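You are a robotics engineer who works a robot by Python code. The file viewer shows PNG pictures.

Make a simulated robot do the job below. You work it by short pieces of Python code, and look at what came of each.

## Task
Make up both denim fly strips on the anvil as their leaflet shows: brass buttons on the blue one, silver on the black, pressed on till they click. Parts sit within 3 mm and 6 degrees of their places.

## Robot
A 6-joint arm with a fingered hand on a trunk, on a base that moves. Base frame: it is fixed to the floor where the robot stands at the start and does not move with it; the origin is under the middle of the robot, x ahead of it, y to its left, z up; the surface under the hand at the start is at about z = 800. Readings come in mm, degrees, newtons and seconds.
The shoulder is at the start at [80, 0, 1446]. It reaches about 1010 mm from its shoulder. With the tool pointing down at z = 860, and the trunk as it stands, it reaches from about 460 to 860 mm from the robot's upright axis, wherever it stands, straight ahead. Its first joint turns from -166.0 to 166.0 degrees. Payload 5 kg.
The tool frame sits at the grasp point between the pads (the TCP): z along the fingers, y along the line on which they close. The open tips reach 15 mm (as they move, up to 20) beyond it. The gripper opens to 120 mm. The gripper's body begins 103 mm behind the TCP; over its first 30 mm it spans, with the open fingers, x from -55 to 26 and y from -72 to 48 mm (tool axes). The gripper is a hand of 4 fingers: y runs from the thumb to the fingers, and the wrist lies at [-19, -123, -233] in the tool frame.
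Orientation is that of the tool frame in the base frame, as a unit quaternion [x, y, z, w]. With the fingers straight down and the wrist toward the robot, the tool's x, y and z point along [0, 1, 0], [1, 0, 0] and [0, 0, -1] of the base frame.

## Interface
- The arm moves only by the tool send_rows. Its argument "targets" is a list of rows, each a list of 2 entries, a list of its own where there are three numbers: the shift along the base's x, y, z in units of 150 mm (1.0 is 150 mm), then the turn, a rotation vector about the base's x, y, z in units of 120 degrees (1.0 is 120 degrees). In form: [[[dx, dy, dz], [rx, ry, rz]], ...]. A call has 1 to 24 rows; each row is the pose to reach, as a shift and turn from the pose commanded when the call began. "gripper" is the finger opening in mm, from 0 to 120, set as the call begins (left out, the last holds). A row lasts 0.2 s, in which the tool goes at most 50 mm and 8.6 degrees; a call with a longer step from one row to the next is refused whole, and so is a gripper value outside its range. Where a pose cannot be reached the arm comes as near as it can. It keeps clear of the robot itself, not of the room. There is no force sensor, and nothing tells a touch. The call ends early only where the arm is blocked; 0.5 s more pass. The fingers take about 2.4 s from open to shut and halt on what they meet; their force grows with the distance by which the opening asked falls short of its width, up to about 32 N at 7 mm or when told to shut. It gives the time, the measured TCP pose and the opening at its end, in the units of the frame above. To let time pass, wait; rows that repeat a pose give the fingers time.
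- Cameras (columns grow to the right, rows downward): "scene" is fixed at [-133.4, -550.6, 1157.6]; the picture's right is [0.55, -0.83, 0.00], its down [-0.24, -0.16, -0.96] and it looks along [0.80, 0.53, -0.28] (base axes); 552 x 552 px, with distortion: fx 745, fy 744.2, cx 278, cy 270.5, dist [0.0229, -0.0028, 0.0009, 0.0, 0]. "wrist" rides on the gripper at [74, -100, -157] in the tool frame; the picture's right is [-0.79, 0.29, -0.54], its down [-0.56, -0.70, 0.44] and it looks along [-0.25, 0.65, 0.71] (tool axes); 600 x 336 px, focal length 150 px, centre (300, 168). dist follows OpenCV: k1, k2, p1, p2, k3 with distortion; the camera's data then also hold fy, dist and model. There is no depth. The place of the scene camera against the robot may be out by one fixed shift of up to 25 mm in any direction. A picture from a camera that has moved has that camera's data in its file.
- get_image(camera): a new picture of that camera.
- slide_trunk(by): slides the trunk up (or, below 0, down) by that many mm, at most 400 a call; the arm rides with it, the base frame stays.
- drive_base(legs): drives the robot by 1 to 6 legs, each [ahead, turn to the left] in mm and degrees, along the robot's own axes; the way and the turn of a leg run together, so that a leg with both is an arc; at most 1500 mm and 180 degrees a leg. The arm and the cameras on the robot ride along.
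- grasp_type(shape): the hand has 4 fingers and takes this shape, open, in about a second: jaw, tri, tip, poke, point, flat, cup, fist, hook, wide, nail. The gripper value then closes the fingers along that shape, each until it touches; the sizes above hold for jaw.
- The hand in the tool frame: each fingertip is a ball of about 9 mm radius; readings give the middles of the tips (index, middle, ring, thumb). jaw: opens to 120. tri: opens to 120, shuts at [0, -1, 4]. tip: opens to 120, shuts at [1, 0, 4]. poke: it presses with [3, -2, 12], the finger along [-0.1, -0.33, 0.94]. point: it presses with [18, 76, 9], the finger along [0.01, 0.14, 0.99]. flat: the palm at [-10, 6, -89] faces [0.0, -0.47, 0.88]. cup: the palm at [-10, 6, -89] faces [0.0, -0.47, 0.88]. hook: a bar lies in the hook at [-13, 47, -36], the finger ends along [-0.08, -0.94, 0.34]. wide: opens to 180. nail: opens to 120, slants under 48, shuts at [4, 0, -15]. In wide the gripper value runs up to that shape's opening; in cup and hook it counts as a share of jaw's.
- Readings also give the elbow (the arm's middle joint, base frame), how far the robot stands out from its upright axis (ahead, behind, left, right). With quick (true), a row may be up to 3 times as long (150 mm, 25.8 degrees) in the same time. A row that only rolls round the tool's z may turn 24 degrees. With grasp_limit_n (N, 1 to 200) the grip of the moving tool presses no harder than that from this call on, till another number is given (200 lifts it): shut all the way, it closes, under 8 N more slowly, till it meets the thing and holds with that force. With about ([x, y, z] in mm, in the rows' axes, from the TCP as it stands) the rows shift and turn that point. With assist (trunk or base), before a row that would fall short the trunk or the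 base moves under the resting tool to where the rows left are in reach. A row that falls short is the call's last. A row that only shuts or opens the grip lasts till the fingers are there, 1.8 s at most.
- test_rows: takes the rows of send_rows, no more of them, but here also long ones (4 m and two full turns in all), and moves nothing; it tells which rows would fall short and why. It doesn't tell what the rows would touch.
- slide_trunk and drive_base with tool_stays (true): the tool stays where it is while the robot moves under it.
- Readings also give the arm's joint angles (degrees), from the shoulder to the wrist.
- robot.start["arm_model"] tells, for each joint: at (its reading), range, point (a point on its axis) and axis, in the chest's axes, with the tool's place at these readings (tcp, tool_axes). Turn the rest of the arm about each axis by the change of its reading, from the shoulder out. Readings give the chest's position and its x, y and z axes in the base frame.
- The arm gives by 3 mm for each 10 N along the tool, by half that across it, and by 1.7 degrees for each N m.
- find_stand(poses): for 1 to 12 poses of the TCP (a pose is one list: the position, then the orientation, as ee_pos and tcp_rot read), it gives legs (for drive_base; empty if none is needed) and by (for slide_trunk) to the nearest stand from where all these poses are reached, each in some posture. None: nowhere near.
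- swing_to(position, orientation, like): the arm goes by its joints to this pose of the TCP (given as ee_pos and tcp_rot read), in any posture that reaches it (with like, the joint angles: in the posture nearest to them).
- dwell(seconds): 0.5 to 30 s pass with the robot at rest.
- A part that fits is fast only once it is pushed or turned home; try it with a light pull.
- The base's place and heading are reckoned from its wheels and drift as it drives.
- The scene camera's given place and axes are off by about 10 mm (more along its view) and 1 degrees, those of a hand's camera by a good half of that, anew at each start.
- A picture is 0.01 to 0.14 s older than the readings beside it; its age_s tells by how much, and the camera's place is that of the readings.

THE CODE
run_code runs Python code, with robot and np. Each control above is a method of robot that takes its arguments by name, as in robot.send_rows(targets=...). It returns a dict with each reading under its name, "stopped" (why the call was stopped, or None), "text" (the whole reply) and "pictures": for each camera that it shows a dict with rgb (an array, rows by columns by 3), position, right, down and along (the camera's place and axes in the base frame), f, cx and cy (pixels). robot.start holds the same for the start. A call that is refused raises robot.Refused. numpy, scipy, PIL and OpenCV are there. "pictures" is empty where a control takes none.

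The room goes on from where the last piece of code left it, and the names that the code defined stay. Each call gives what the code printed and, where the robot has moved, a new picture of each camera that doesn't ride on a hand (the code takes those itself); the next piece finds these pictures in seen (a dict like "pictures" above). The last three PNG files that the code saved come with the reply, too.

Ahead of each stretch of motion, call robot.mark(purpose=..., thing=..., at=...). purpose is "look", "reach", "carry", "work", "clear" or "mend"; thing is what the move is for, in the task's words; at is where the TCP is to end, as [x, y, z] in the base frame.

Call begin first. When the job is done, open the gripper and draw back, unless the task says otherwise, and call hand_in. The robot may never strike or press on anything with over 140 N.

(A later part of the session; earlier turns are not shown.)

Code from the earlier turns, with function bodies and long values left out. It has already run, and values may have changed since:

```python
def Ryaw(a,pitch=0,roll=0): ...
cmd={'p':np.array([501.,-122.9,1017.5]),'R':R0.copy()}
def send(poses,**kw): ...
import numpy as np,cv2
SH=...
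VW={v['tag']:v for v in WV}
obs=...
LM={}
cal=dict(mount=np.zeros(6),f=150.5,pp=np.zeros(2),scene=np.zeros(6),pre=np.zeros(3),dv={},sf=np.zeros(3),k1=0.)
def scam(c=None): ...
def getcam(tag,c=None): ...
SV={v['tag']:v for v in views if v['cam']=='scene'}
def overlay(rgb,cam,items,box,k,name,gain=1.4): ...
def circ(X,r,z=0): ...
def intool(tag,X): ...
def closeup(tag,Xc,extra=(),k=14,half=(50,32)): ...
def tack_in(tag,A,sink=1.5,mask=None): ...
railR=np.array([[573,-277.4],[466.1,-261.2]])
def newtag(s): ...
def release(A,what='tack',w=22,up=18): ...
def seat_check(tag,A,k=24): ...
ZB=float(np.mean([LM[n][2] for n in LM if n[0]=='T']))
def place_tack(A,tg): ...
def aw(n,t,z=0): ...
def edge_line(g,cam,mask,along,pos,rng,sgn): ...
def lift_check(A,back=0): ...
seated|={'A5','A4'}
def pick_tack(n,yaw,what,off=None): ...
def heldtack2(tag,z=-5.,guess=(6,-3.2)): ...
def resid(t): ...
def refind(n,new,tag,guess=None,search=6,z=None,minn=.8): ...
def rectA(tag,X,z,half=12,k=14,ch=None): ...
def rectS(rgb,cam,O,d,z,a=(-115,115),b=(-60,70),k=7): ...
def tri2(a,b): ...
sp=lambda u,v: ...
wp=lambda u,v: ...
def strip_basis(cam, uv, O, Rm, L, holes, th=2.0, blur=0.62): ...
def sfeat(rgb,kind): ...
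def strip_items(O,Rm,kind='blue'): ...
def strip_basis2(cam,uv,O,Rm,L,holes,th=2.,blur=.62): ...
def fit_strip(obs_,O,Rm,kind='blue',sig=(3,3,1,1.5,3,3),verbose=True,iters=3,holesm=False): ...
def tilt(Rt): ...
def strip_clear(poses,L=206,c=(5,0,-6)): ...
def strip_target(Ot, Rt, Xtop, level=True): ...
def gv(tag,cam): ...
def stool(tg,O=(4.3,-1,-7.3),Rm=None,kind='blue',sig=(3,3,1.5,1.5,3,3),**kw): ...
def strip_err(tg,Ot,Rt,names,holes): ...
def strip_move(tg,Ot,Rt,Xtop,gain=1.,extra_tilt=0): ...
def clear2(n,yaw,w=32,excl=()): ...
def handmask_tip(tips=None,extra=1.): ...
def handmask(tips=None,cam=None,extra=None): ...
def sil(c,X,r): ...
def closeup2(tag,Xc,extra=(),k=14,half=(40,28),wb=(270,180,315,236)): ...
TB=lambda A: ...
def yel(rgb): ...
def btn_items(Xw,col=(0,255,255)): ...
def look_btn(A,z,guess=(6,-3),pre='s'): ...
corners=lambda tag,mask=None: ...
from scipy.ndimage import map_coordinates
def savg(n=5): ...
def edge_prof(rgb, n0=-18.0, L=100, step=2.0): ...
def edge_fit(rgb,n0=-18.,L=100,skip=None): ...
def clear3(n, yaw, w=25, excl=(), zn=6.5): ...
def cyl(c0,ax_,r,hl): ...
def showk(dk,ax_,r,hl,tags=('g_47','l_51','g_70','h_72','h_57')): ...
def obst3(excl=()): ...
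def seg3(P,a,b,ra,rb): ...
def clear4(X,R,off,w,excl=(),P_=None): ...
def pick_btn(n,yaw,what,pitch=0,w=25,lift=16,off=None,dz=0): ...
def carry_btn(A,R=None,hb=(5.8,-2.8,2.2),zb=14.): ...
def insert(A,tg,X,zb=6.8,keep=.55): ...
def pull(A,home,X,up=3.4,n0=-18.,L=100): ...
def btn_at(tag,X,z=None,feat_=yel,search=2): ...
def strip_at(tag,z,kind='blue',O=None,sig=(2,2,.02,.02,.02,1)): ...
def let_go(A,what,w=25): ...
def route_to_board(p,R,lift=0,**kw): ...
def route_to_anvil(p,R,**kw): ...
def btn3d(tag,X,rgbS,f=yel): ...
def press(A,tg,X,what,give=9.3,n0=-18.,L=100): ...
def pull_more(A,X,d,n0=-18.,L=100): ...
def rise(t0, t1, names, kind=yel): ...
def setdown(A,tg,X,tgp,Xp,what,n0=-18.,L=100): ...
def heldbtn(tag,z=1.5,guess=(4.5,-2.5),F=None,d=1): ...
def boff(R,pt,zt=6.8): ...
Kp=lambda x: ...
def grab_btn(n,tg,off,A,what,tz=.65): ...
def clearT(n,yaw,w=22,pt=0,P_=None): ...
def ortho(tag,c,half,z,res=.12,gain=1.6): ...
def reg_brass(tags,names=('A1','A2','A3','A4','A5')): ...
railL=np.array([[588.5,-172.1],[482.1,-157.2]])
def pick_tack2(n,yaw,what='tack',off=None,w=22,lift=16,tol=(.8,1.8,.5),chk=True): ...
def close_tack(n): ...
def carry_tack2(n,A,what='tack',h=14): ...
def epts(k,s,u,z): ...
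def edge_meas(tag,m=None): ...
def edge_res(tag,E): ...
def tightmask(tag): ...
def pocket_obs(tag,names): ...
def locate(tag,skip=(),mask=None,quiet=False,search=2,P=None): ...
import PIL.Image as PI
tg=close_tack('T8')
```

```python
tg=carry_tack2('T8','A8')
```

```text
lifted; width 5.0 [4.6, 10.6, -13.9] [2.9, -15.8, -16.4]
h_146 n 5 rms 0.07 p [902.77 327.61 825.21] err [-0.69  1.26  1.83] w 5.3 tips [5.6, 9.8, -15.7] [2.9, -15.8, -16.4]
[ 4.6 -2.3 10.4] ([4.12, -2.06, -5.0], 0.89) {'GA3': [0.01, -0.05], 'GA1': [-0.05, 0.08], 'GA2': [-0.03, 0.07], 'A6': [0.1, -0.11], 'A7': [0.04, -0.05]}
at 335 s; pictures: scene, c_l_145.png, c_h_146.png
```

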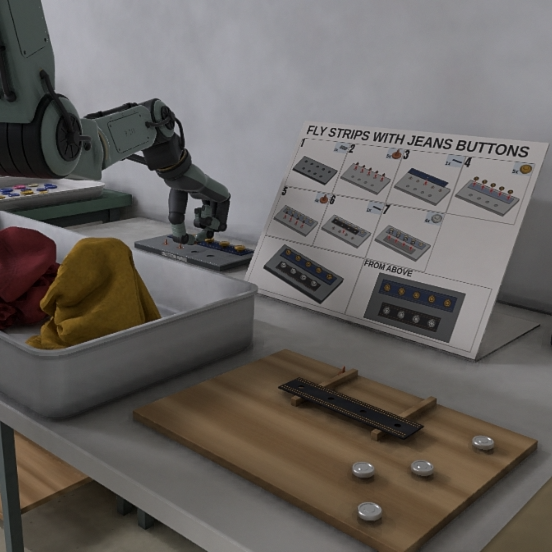

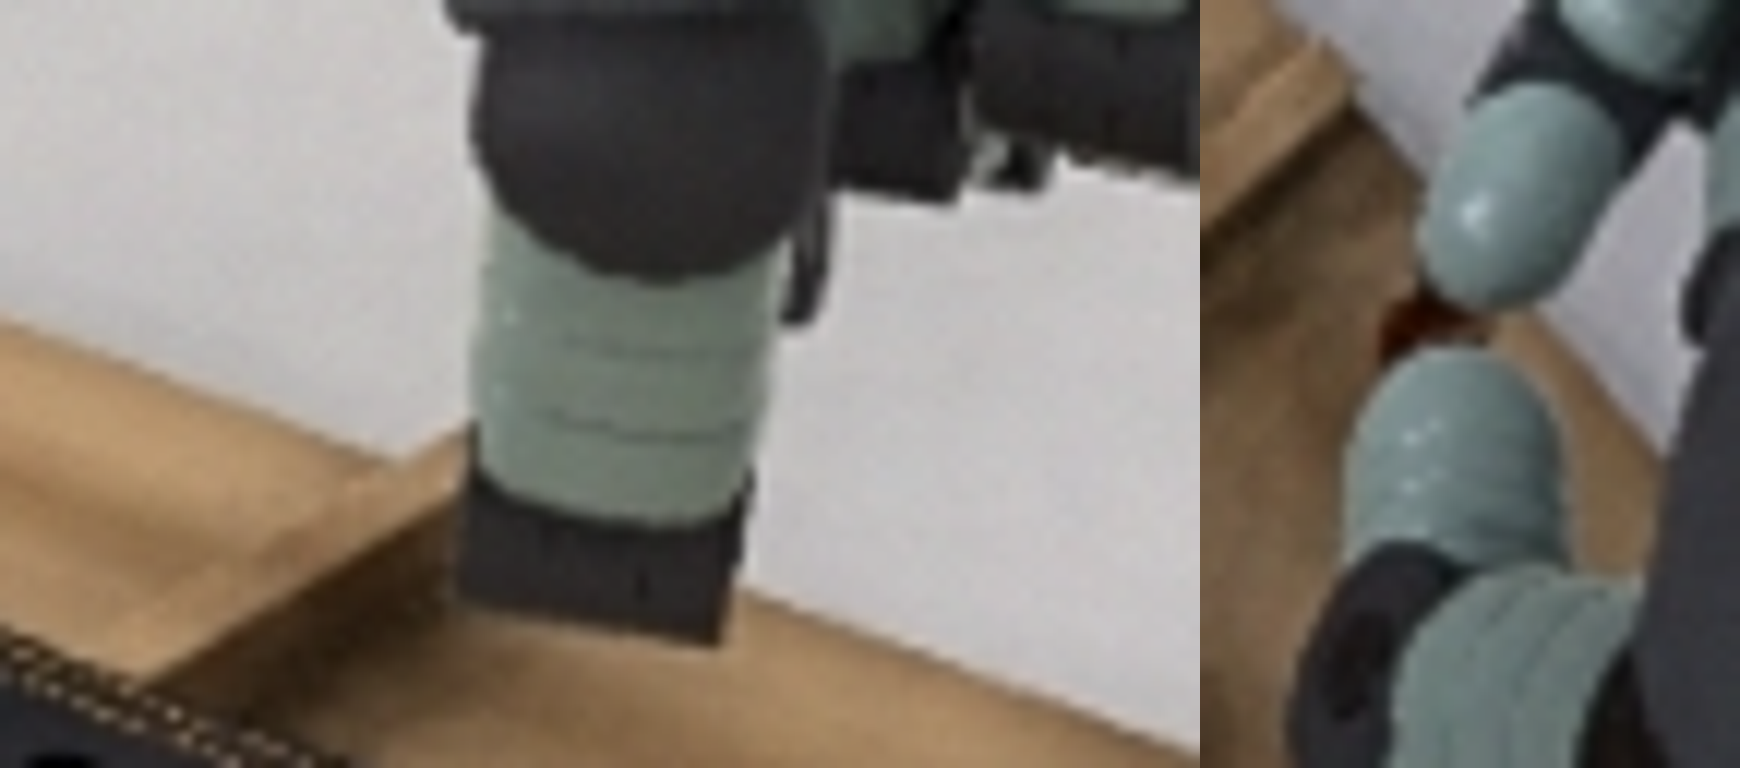

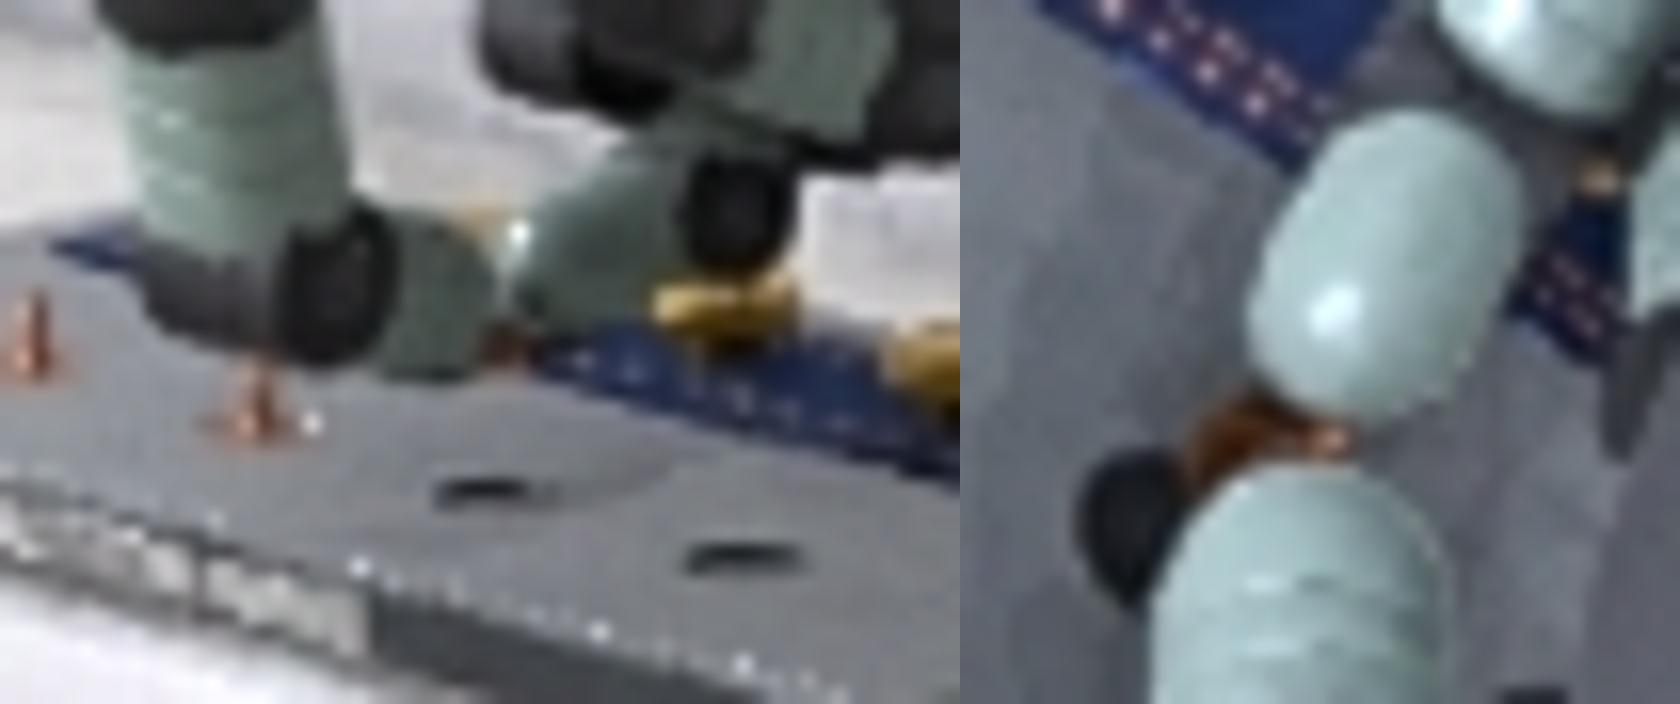

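```python
tg=place_tack('A8',tg)
```

```text
s_147 n 5 rms 0.09 p [902.96 327.43 811.21] err [-0.23  0.15  1.3 ] w 5.3 tips [5.6, 9.8, -15.7] [2.9, -15.8, -16.4]
   off by [0.64, -0.35, -0.06]
held [ 4.1 -2.1 -5. ] [ 4.5 -2.2 -5. ] off by [0.47, -0.28, -0.06]
s_148 n 5 rms 0.08 p [902.59 328.35 811.62] err [-0.41  0.64  1.66] w 5.3 tips [5.6, 9.8, -15.7] [2.9, -15.8, -16.4]
held [ 4.1 -2.1 -5. ] [ 4.3 -2.1 -5. ] off by [-0.32, 0.16, 0.35]
at 336 s; pictures: scene, c_s_148.png
```

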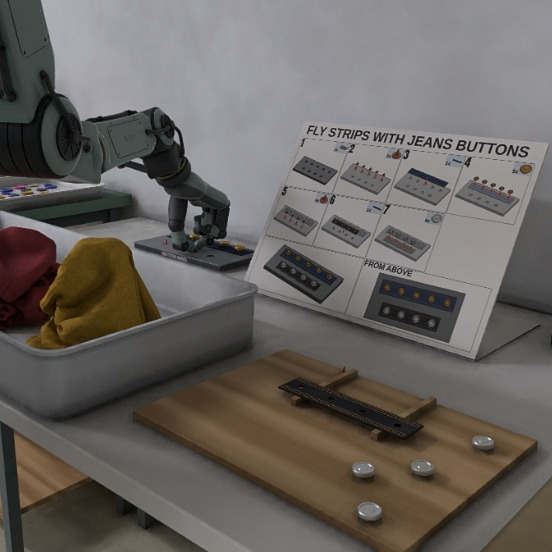

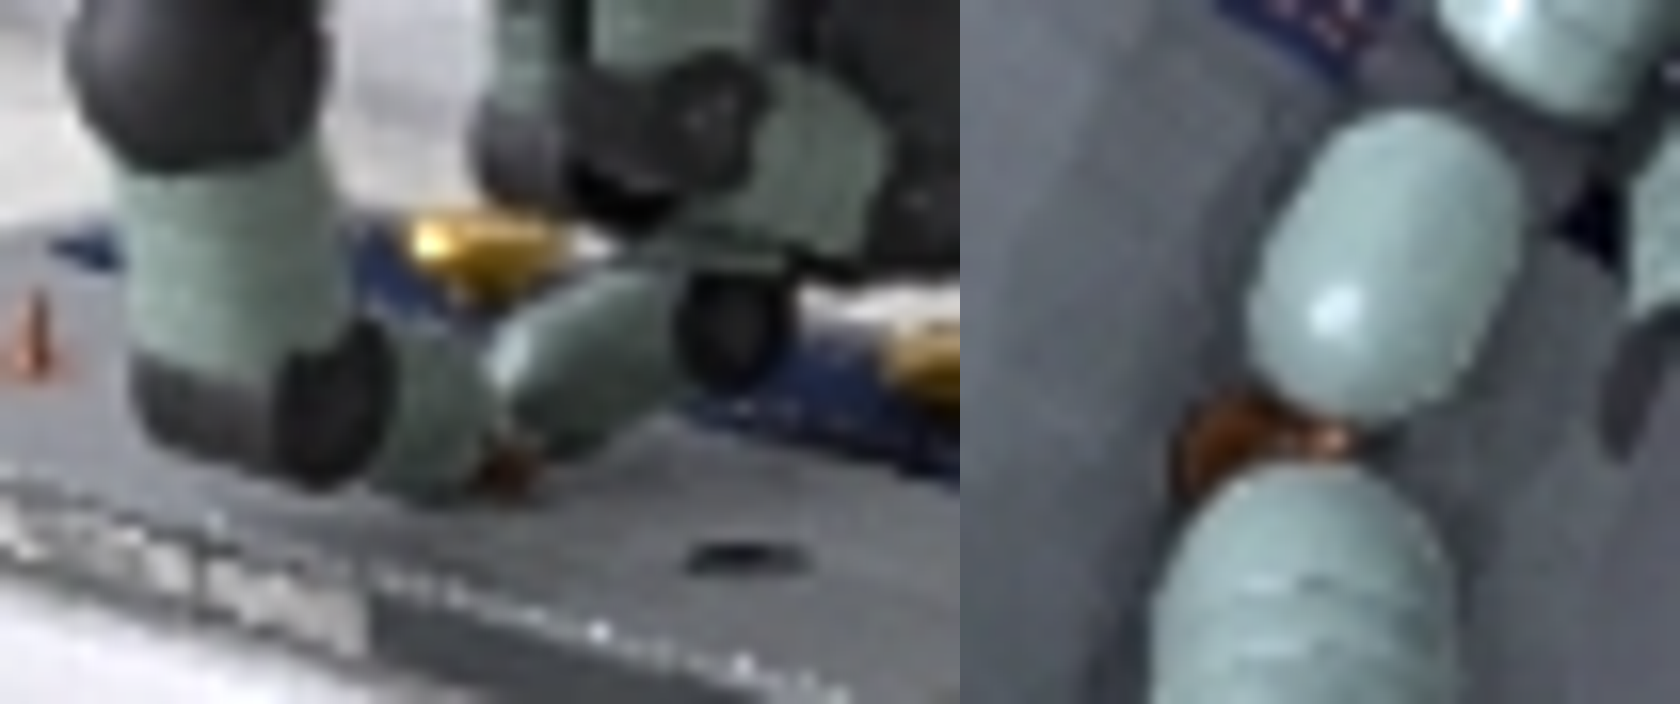

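```python
tg=release('A8',w=20)
PI.fromarray(seat_check(tg,'A8')).save('seat.png')
```

```text
after opening (array([-0.1,  0.6, -0. ]), np.float64(0.9), np.float64(0.8))
at 338 s; pictures: scene, c_o_149.png, seat.png
```

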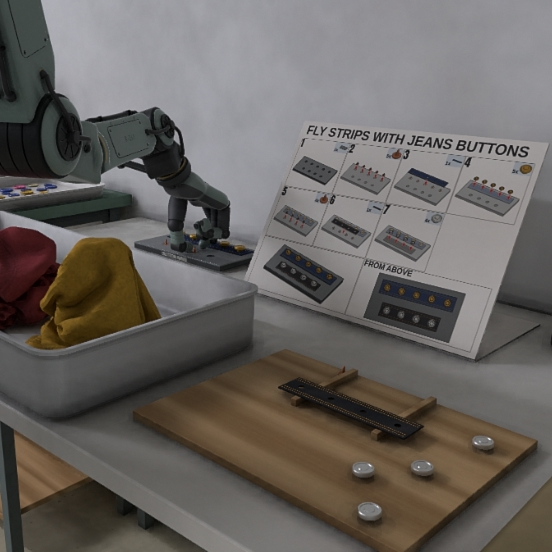

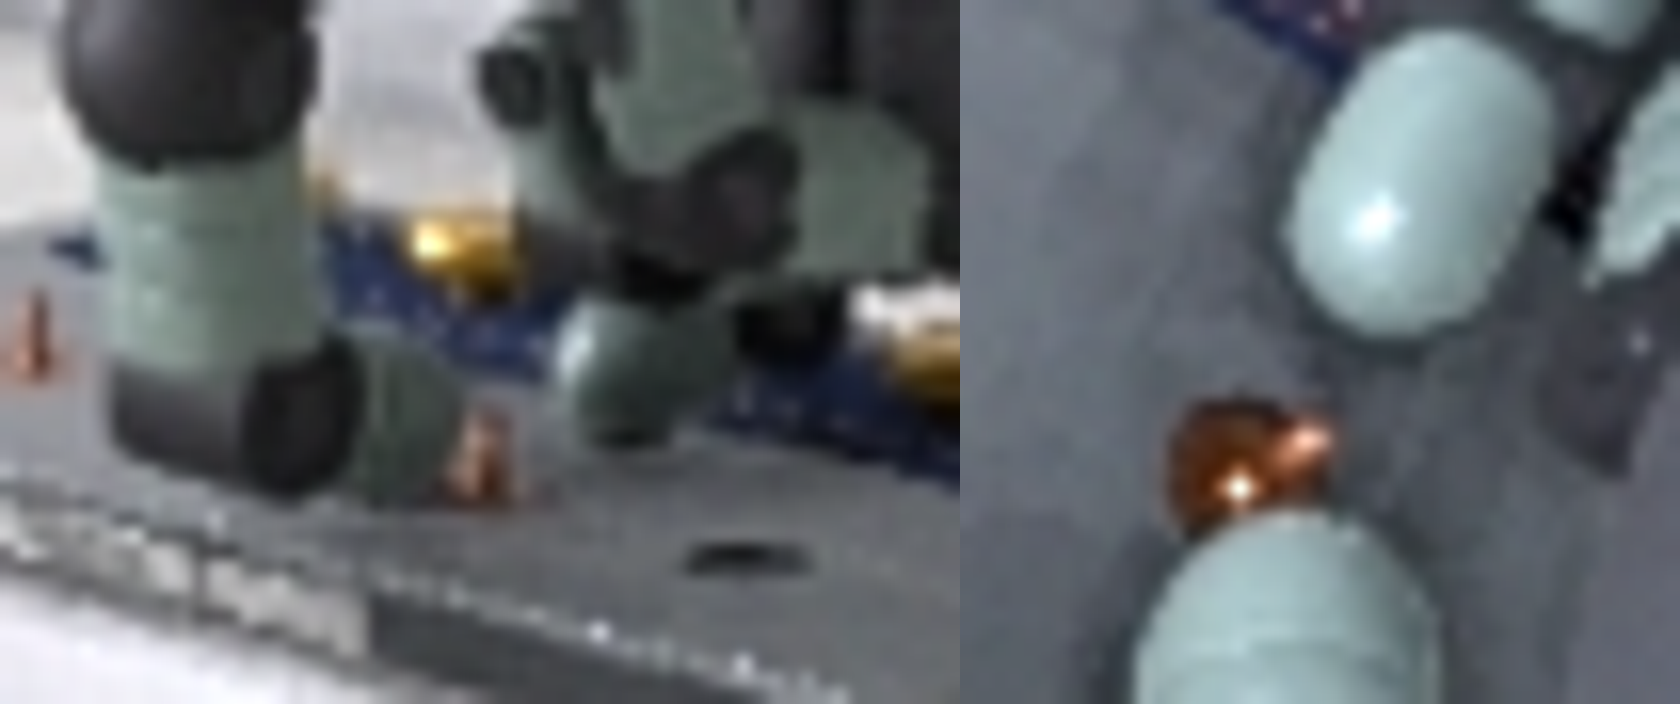

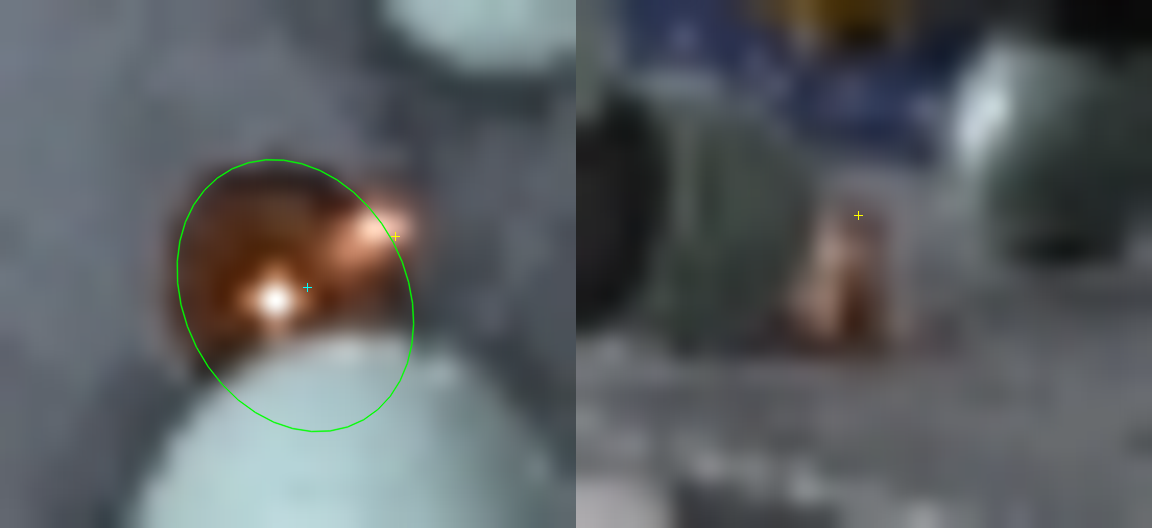

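```python
ot=[k for k in VW if k.startswith('o_')];print(ot)
ims=[seat_check(t,A,k=22) for t,A in zip(ot[-3:],['A6','A7','A8'])]
PI.fromarray(np.vstack(ims)).save('seat.png')
print(SH.keys(), SH['pocket'], SH.get('tack'))
```

```text
['o_9', 'o_20', 'o_29', 'o_42', 'o_49', 'o_61', 'o_79', 'o_92', 'o_103', 'o_117', 'o_127', 'o_135', 'o_141', 'o_149']
dict_keys(['tack', 'brass', 'bhole', 'pocket', 'silver', 'btn']) [[(7.3, -0.01), (7.3, 0.01)]] [[(6.5, 0), (6.5, 1.5)], [(2.5, 1.5), (2.5, 3.3)], [(1.5, 3), (1.5, 9.5), (0.7, 11)]]
at 338 s; pictures: seat.png
```

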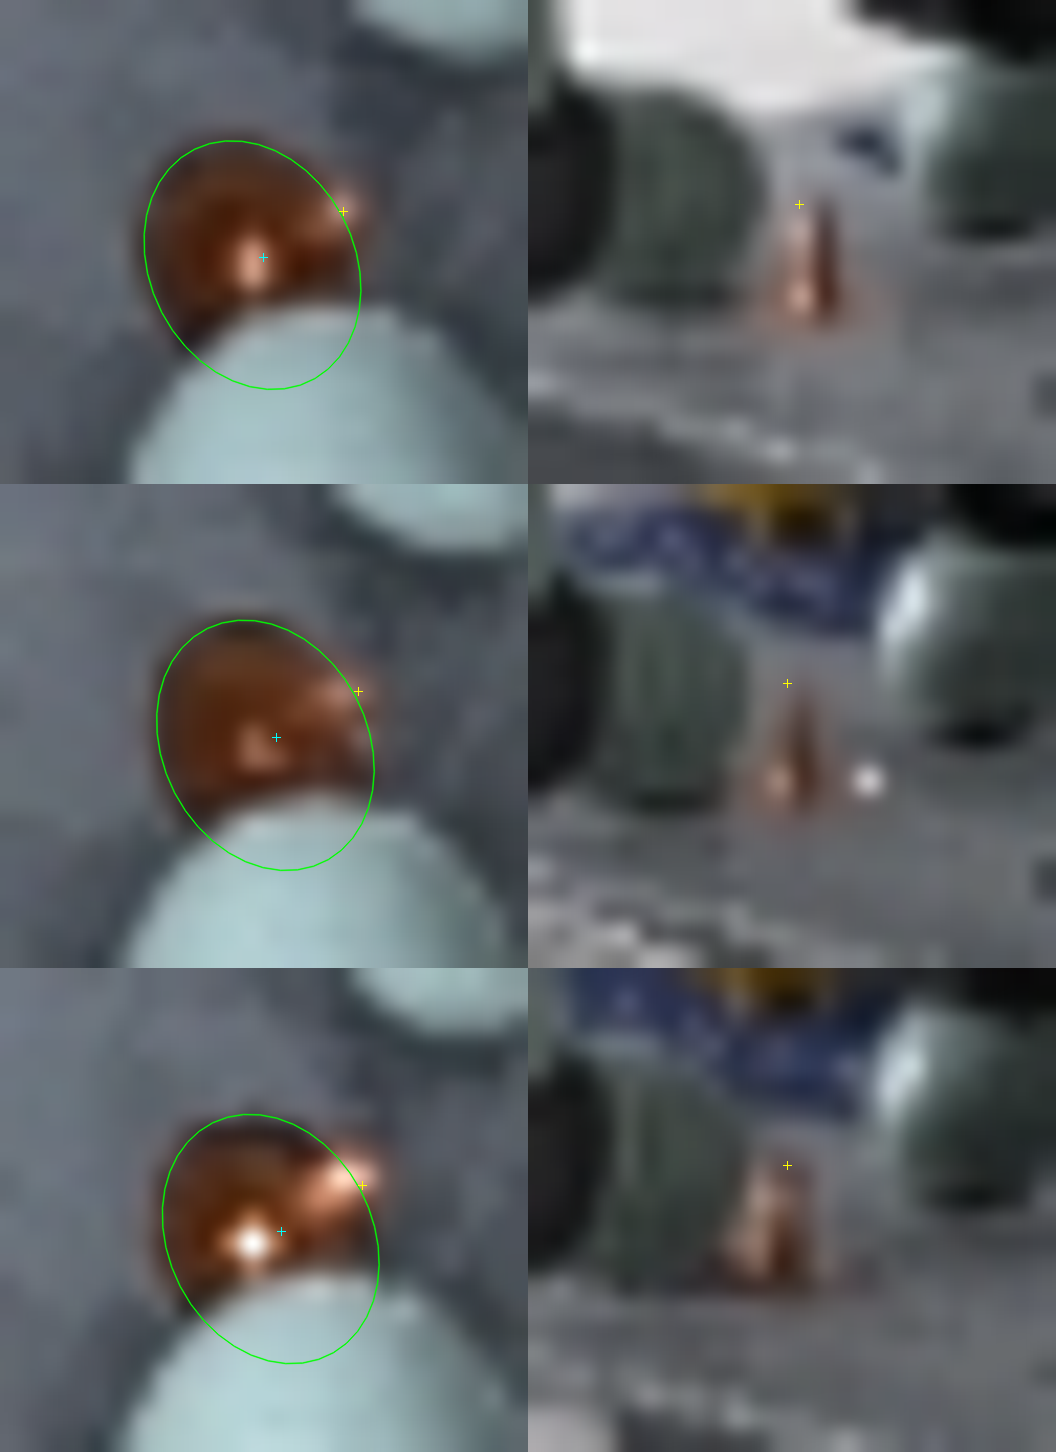

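```python
def avgsnap(cam,n=6):
    return np.mean([robot.get_image(camera=cam)['pictures'][cam]['rgb'].astype(float) for _ in range(n)],0)
```

```text
at 338 s; pictures: none, as the robot has not moved
```

```python
Wav=avgsnap('wrist',8);Sav=avgsnap('scene',8)
rows=[]
for t,A,W_,S_ in [('o_135','A6',VW['o_135']['rgb'],SV['o_135']['rgb']),('o_141','A7',VW['o_141']['rgb'],SV['o_141']['rgb']),('o_149','A8',Wav,Sav)]:
    c=getcam(t);X=LM[A];u,v=c.proj(X).astype(int)
    it=[(circ(X,7.25),(0,255,0)),(X+[0,0,9.3],(255,255,0))]
    rb=lambda I:np.repeat(np.clip((I[...,0].astype(float)-I[...,2])*2.5+60,0,255)[...,None],3,2)
    a=overlay(rb(W_),c,it,(u-9,v-9,u+11,v+9),22,None,1.)
    a2=overlay(W_,c,it,(u-9,v-9,u+11,v+9),22,None,2.4)
    u,v=scam().proj(X).astype(int)
    b=overlay(rb(S_),scam(),it,(u-9,v-11,u+11,v+7),22,None,1.3)
    b2=overlay(S_,scam(),[],(u-9,v-11,u+11,v+7),22,None,1.7)
    rows.append(np.hstack([a2,a,b2,b]))
PI.fromarray(np.vstack(rows)).save('seat.png')
```

```text
at 338 s; pictures: seat.png
```

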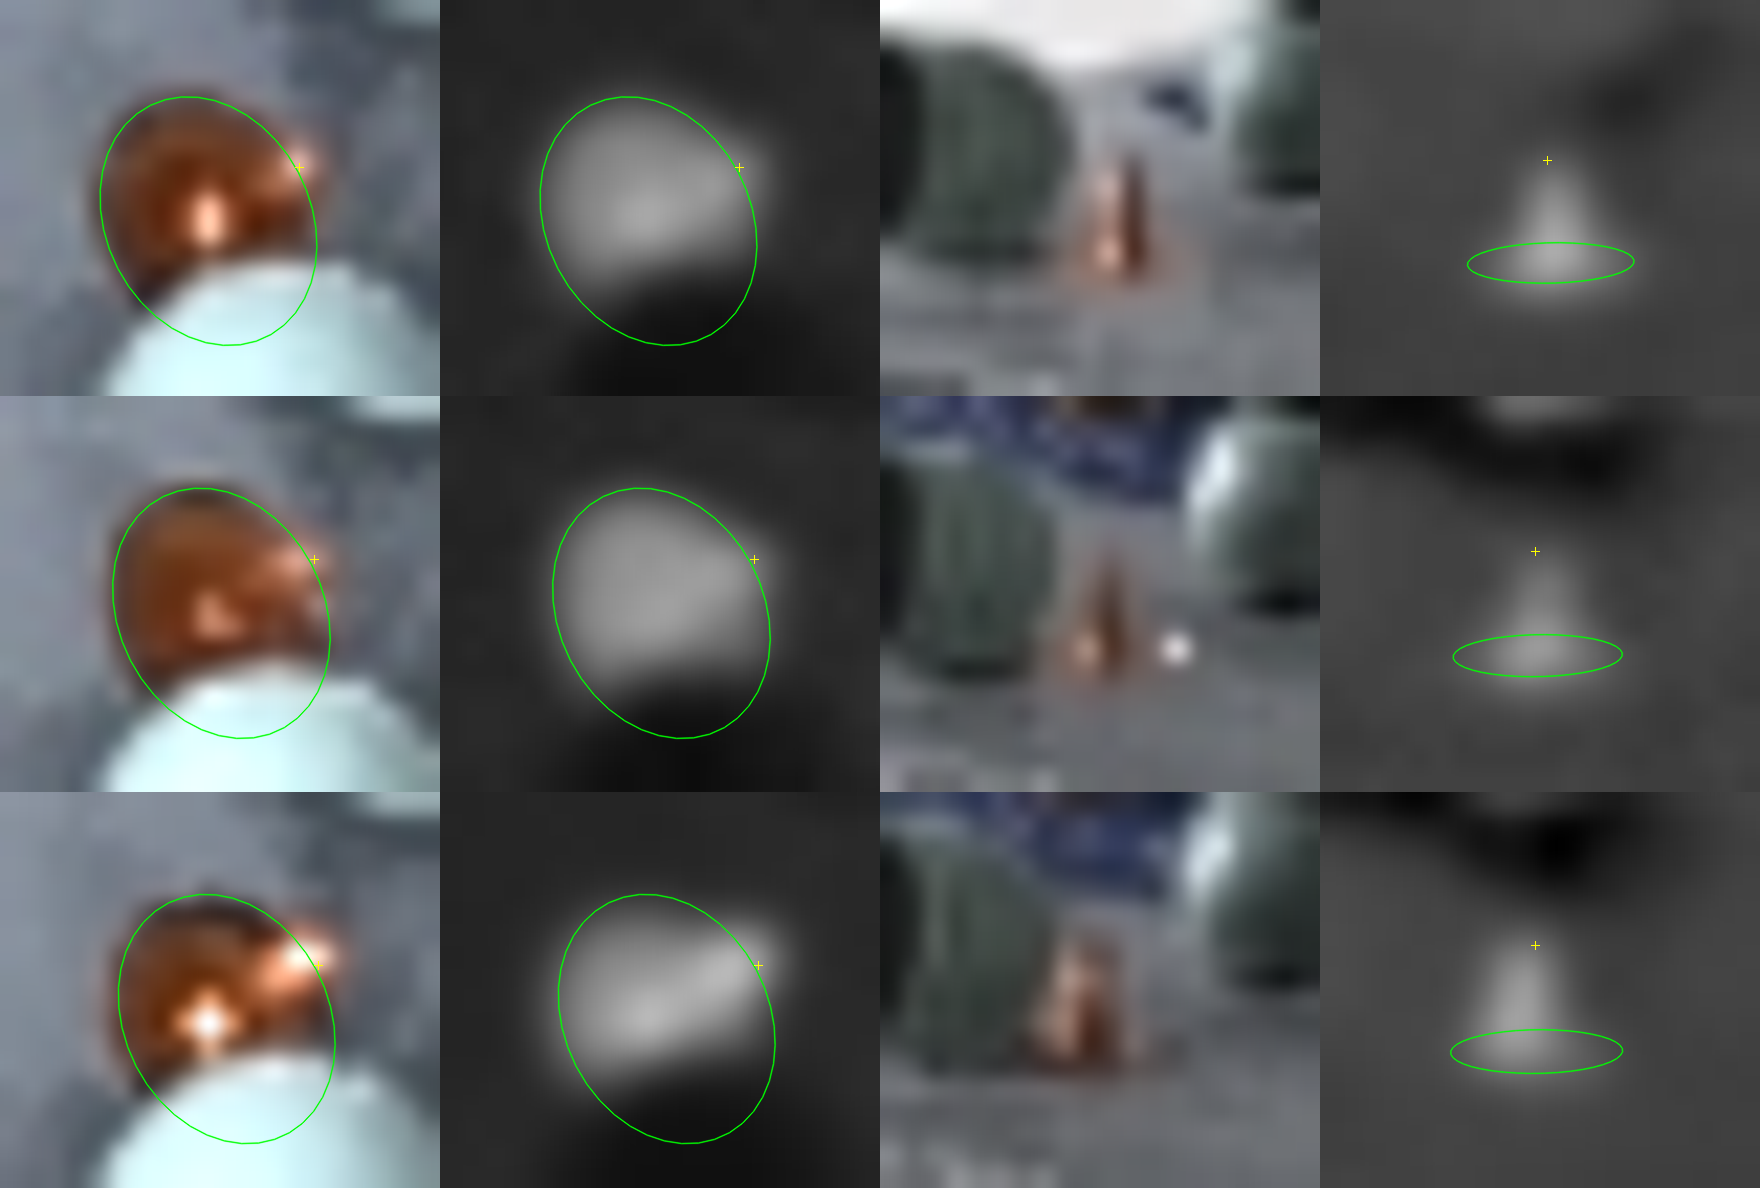

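```python
R_=cmd['R'];p0=cmd['p'].copy();print(intool('o_149',LM['A8']))
pa=p0+R_@[1.5,3.5,1.2];pb=p0+R_@[-.5,6.0,1.3]
robot.mark(purpose='mend',thing='tack',at=pb.tolist())
send([(pa,R_),(pb,R_)])
tg=newtag('o');locate(tg);print(intool(tg,LM['A8']),tack_in(tg,'A8'))
def seat4(t,A,W_=None,S_=None):
    W_=VW[t]['rgb'] if W_ is None else W_;S_=savg(5) if S_ is None else S_
    c=getcam(t);X=LM[A];u,v=c.proj(X).astype(int)
    it=[(circ(X,7.25),(0,255,0)),(X+[0,0,9.3],(255,255,0))]
    rb=lambda I:np.repeat(np.clip((I[...,0].astype(float)-I[...,2])*2.5+60,0,255)[...,None],3,2)
    a=overlay(rb(W_),c,it,(u-9,v-9,u+11,v+9),22,None,1.)
    a2=overlay(W_,c,it,(u-9,v-9,u+11,v+9),22,None,2.4)
    u,v=scam().proj(X).astype(int)
    b=overlay(rb(S_),scam(),it,(u-9,v-11,u+11,v+7),22,None,1.3)
    b2=overlay(S_,scam(),[],(u-9,v-11,u+11,v+7),22,None,1.7)
    return np.hstack([a2,a,b2,b])
PI.fromarray(np.vstack([rows[0],rows[2],seat4(tg,'A8')])).save('seat.png')
```

```text
[ 3.9 -2.  -3.4]
o_150 n 5 rms 0.04 p [909.66 326.62 809.52] err [0.78 0.22 0.86] w 20.1 tips [4.4, 18.3, -15.1] [2.9, -19.2, -15.9]
[ 4.7 -9.3 -5.3] (array([0.8, 0.9, 0. ]), np.float64(0.94), np.float64(0.5))
at 339 s; pictures: scene, seat.png
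```

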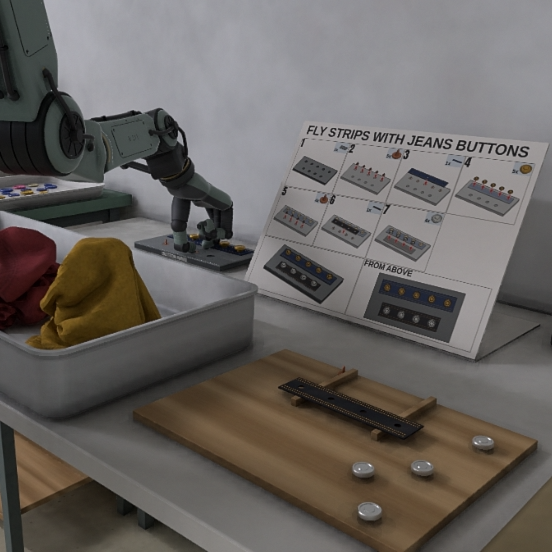

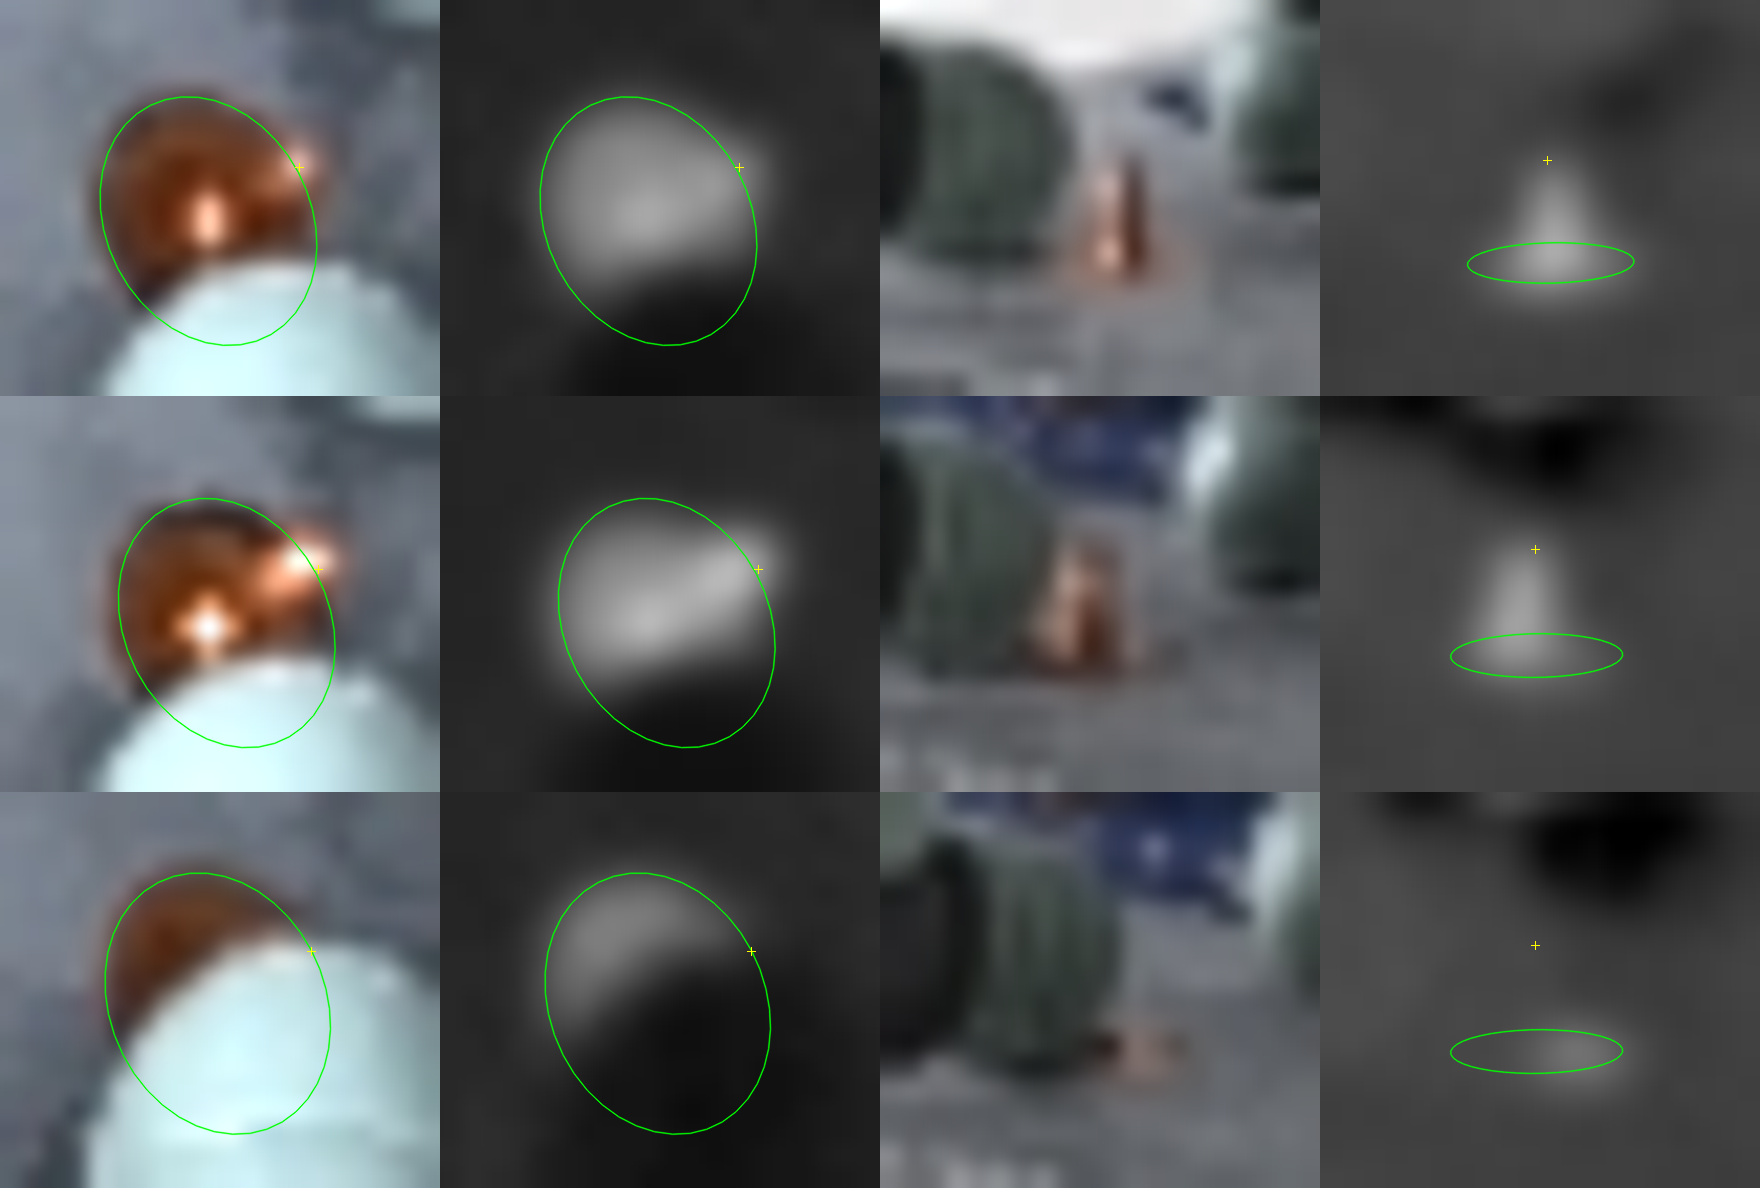

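```python
R_=cmd['R'];p0=cmd['p'].copy()
pa=p0+R_@[0,-5,-1.0];pb=p0+R_@[0,-8,-9]
robot.mark(purpose='clear',thing='tack',at=pb.tolist())
send([(pa,R_),(pb,R_)])
tg=newtag('o');locate(tg);print(intool(tg,LM['A8']),tack_in(tg,'A8'))
PI.fromarray(np.vstack([rows[0],rows[2],seat4(tg,'A8')])).save('seat.png')
```

```text
o_151 n 5 rms 0.06 p [901.3  327.77 818.64] err [0.35 0.29 0.98] w 20.1 tips [4.4, 18.3, -15.1] [2.9, -19.2, -15.9]
[ 4.6 -0.8  3.9] (array([0.8, 0.7, 0. ]), np.float64(0.93), np.float64(0.92))
at 339 s; pictures: scene, seat.png
```

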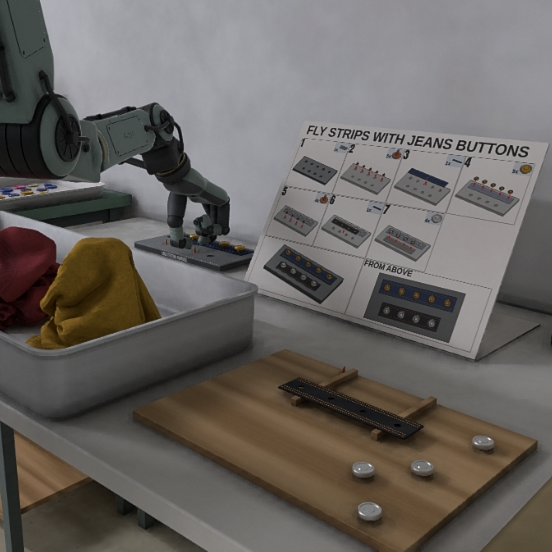

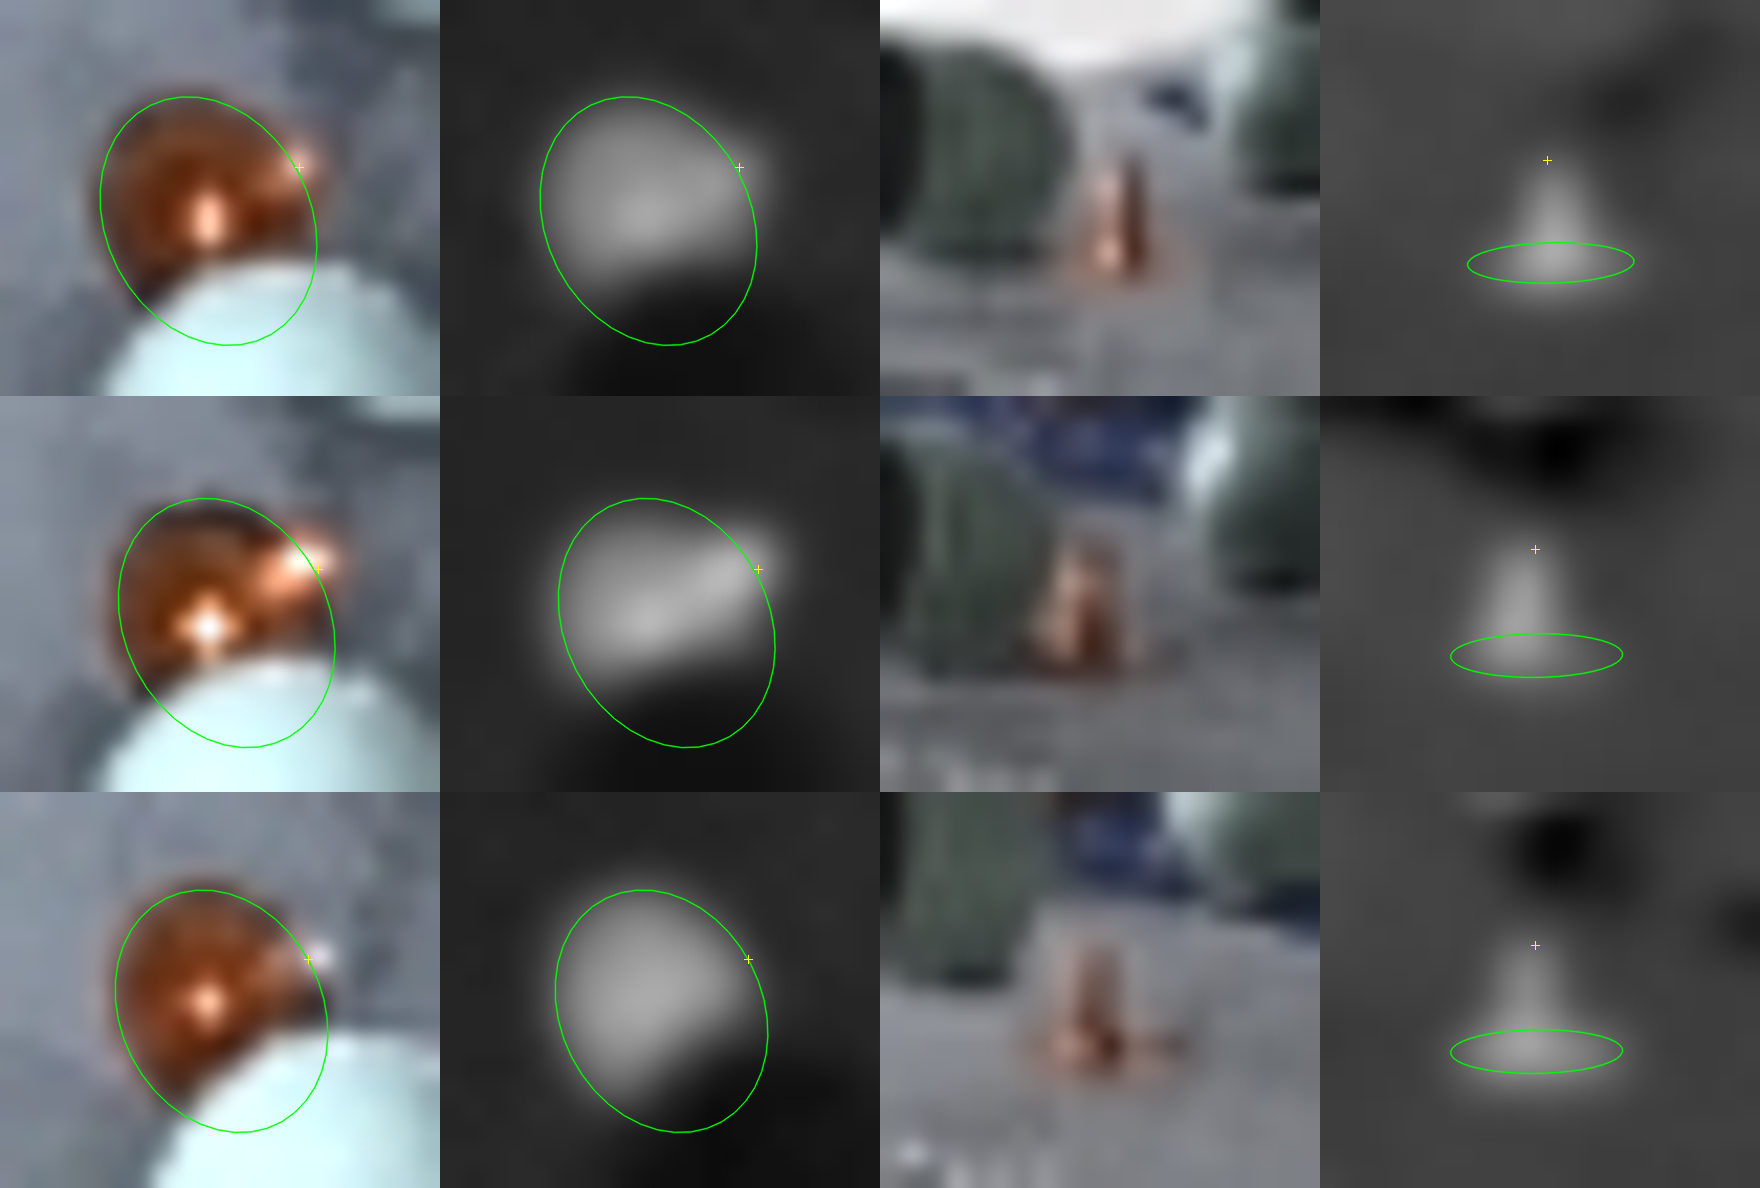

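```python
Sav2=savg(10)
def tprof(S_,A):
    X=LM[A];u,v=scam().proj(X);f=(S_[...,0].astype(float)-S_[...,2])
    du=np.arange(-6,6.01,.25);dv=np.arange(-7,4.01,.25)
    g=map_coordinates(f,np.meshgrid(v+dv,u+du,indexing='ij'),order=3)
    bg=np.median(g[dv>2.8]);g=np.clip(g-bg-2,0,None)
    lo=g[(dv>-1.5)];up=g[(dv<-2.2)]
    return dict(cv=round((g.sum(1)@dv)/g.sum(),2),cu_lo=round((lo.sum(0)@du)/lo.sum(),2),cu_up=round((up.sum(0)@du)/up.sum(),2),prof=np.round(g.sum(1)[::4]/4).astype(int).tolist())
print('A6',tprof(SV['o_135']['rgb'],'A6'));print('A6',tprof(Sav,'A6'));print('A6',tprof(Sav2,'A6'))
print('A7',tprof(SV['o_141']['rgb'],'A7'));print('A7',tprof(SV['g_144']['rgb'],'A7'));print('A7',tprof(SV['s_143']['rgb'],'A7'))
print('A8 rim',tprof(Sav,'A8'));print('A8 now',tprof(Sav2,'A8'))
u,v=scam().proj(LM['A7']).astype(int)
a=overlay(Sav2,scam(),[],(u-25,v-16,u+35,v+20),16,None,1.7);b=overlay(np.mean([SV[t]['rgb'] for t in('g_144','s_143','s_142')],0),scam(),[],(u-25,v-16,u+35,v+20),16,None,1.7)
PI.fromarray(np.vstack([a,b])).save('seat.png')
```

```text
A6 {'cv': np.float64(-0.88), 'cu_lo': np.float64(0.25), 'cu_up': np.float64(0.17), 'prof': [0, 0, 7, 30, 55, 78, 115, 130, 85, 22, 0, 0]}
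A6 {'cv': np.float64(-0.88), 'cu_lo': np.float64(0.46), 'cu_up': np.float64(0.39), 'prof': [0, 0, 13, 39, 61, 87, 131, 151, 103, 30, 0, 0]}
A6 {'cv': np.float64(-0.91), 'cu_lo': np.float64(0.57), 'cu_up': np.float64(0.41), 'prof': [0, 0, 13, 41, 66, 96, 142, 160, 106, 31, 0, 0]}
A7 {'cv': np.float64(-0.77), 'cu_lo': np.float64(0.02), 'cu_up': np.float64(0.21), 'prof': [0, 0, 6, 25, 40, 58, 91, 111, 77, 22, 0, 0]}
A7 {'cv': np.float64(-1.07), 'cu_lo': np.float64(0.19), 'cu_up': np.float64(0.34), 'prof': [0, 1, 25, 53, 72, 86, 126, 149, 102, 32, 1, 0]}
A7 {'cv': np.float64(-0.97), 'cu_lo': np.float64(0.12), 'cu_up': np.float64(0.27), 'prof': [0, 0, 18, 50, 67, 85, 120, 144, 102, 34, 1, 0]}
A8 rim {'cv': np.float64(-1.57), 'cu_lo': np.float64(-0.61), 'cu_up': np.float64(-0.73), 'prof': [0, 0, 22, 52, 71, 85, 97, 87, 47, 9, 0, 0]}
A8 now {'cv': np.float64(-0.87), 'cu_lo': np.float64(-0.09), 'cu_up': np.float64(-0.39), 'prof': [0, 0, 17, 41, 53, 69, 111, 142, 102, 32, 0, 0]}
Traceback (most recent call last):
  File "code194", line 14, in <module>
    a=overlay(Sav2,scam(),[],(u-25,v-16,u+35,v+20),16,None,1.7);b=overlay(np.mean([SV[t]['rgb'] for t in('g_144','s_143','s_142')],0),scam(),[],(u-25,v-16,u+35,v+20),16,None,1.7)
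                                                                                   ~~^^^
KeyError: 's_142'
at 339 s; pictures: none, as the robot has not moved
```

```python
seated.add('A8')
print(railL,railR)
P_=obst3({'T9'})
for y in [-35,-28,-20,-14,-9,0]:
    print(y,[ (ox,clear4(LM['T9'],Ryaw(y),np.array([ox,-1.2,-5.35]),12,P_=P_)) for ox in (3.9,2,1)])
cands=[t for t in VW if 'T9' in obs.get(t,{})];print(cands[-12:])
t=min([t for t in VW if t in cal['dv'] and VW[t]['st']['ee_pos'][0]<700 and t in obs and len(obs[t])>3][-40:],key=lambda t:np.linalg.norm(getcam(t).C-LM['T9']));print(t,np.linalg.norm(getcam(t).C-LM['T9']))
im=ortho(t,LM['T9'],40,ZB+.5,res=.1);PI.fromarray(im).save('o.png')
```

```text
[[ 588.5 -172.1]
 [ 482.1 -157.2]] [[ 573.  -277.4]
 [ 466.1 -261.2]]
-35 [(3.9, (0.1, 'index', 'railL')), (2, (1.0, 'index', 'railL')), (1, (1.6, 'index', 'railL'))]
-28 [(3.9, (1.0, 'index', 'railL')), (2, (2.0, 'index', 'railL')), (1, (2.7, 'index', 'railL'))]
-20 [(3.9, (-0.5, 'thumb', 'railL')), (2, (1.4, 'thumb', 'railL')), (1, (2.3, 'thumb', 'railL'))]
-14 [(3.9, (-2.2, 'thumb', 'railL')), (2, (-0.4, 'thumb', 'railL')), (1, (0.6, 'thumb', 'railL'))]
-9 [(3.9, (-4.1, 'thumb', 'railL')), (2, (-2.7, 'thumb', 'railL')), (1, (-1.9, 'thumb', 'railL'))]
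0 [(3.9, (-6.9, 'thumb', 'railL')), (2, (-5.9, 'thumb', 'railL')), (1, (-5.4, 'thumb', 'railL'))]
['G3h_93', 's_94', 'g_95', 'l_96', 'G4h_104', 's_105', 'g_106', 'm_107', 'G5h_118', 's_119', 'g_120', 'l_121']
g_95 200.61626119783705
at 339 s; pictures: o.png
```

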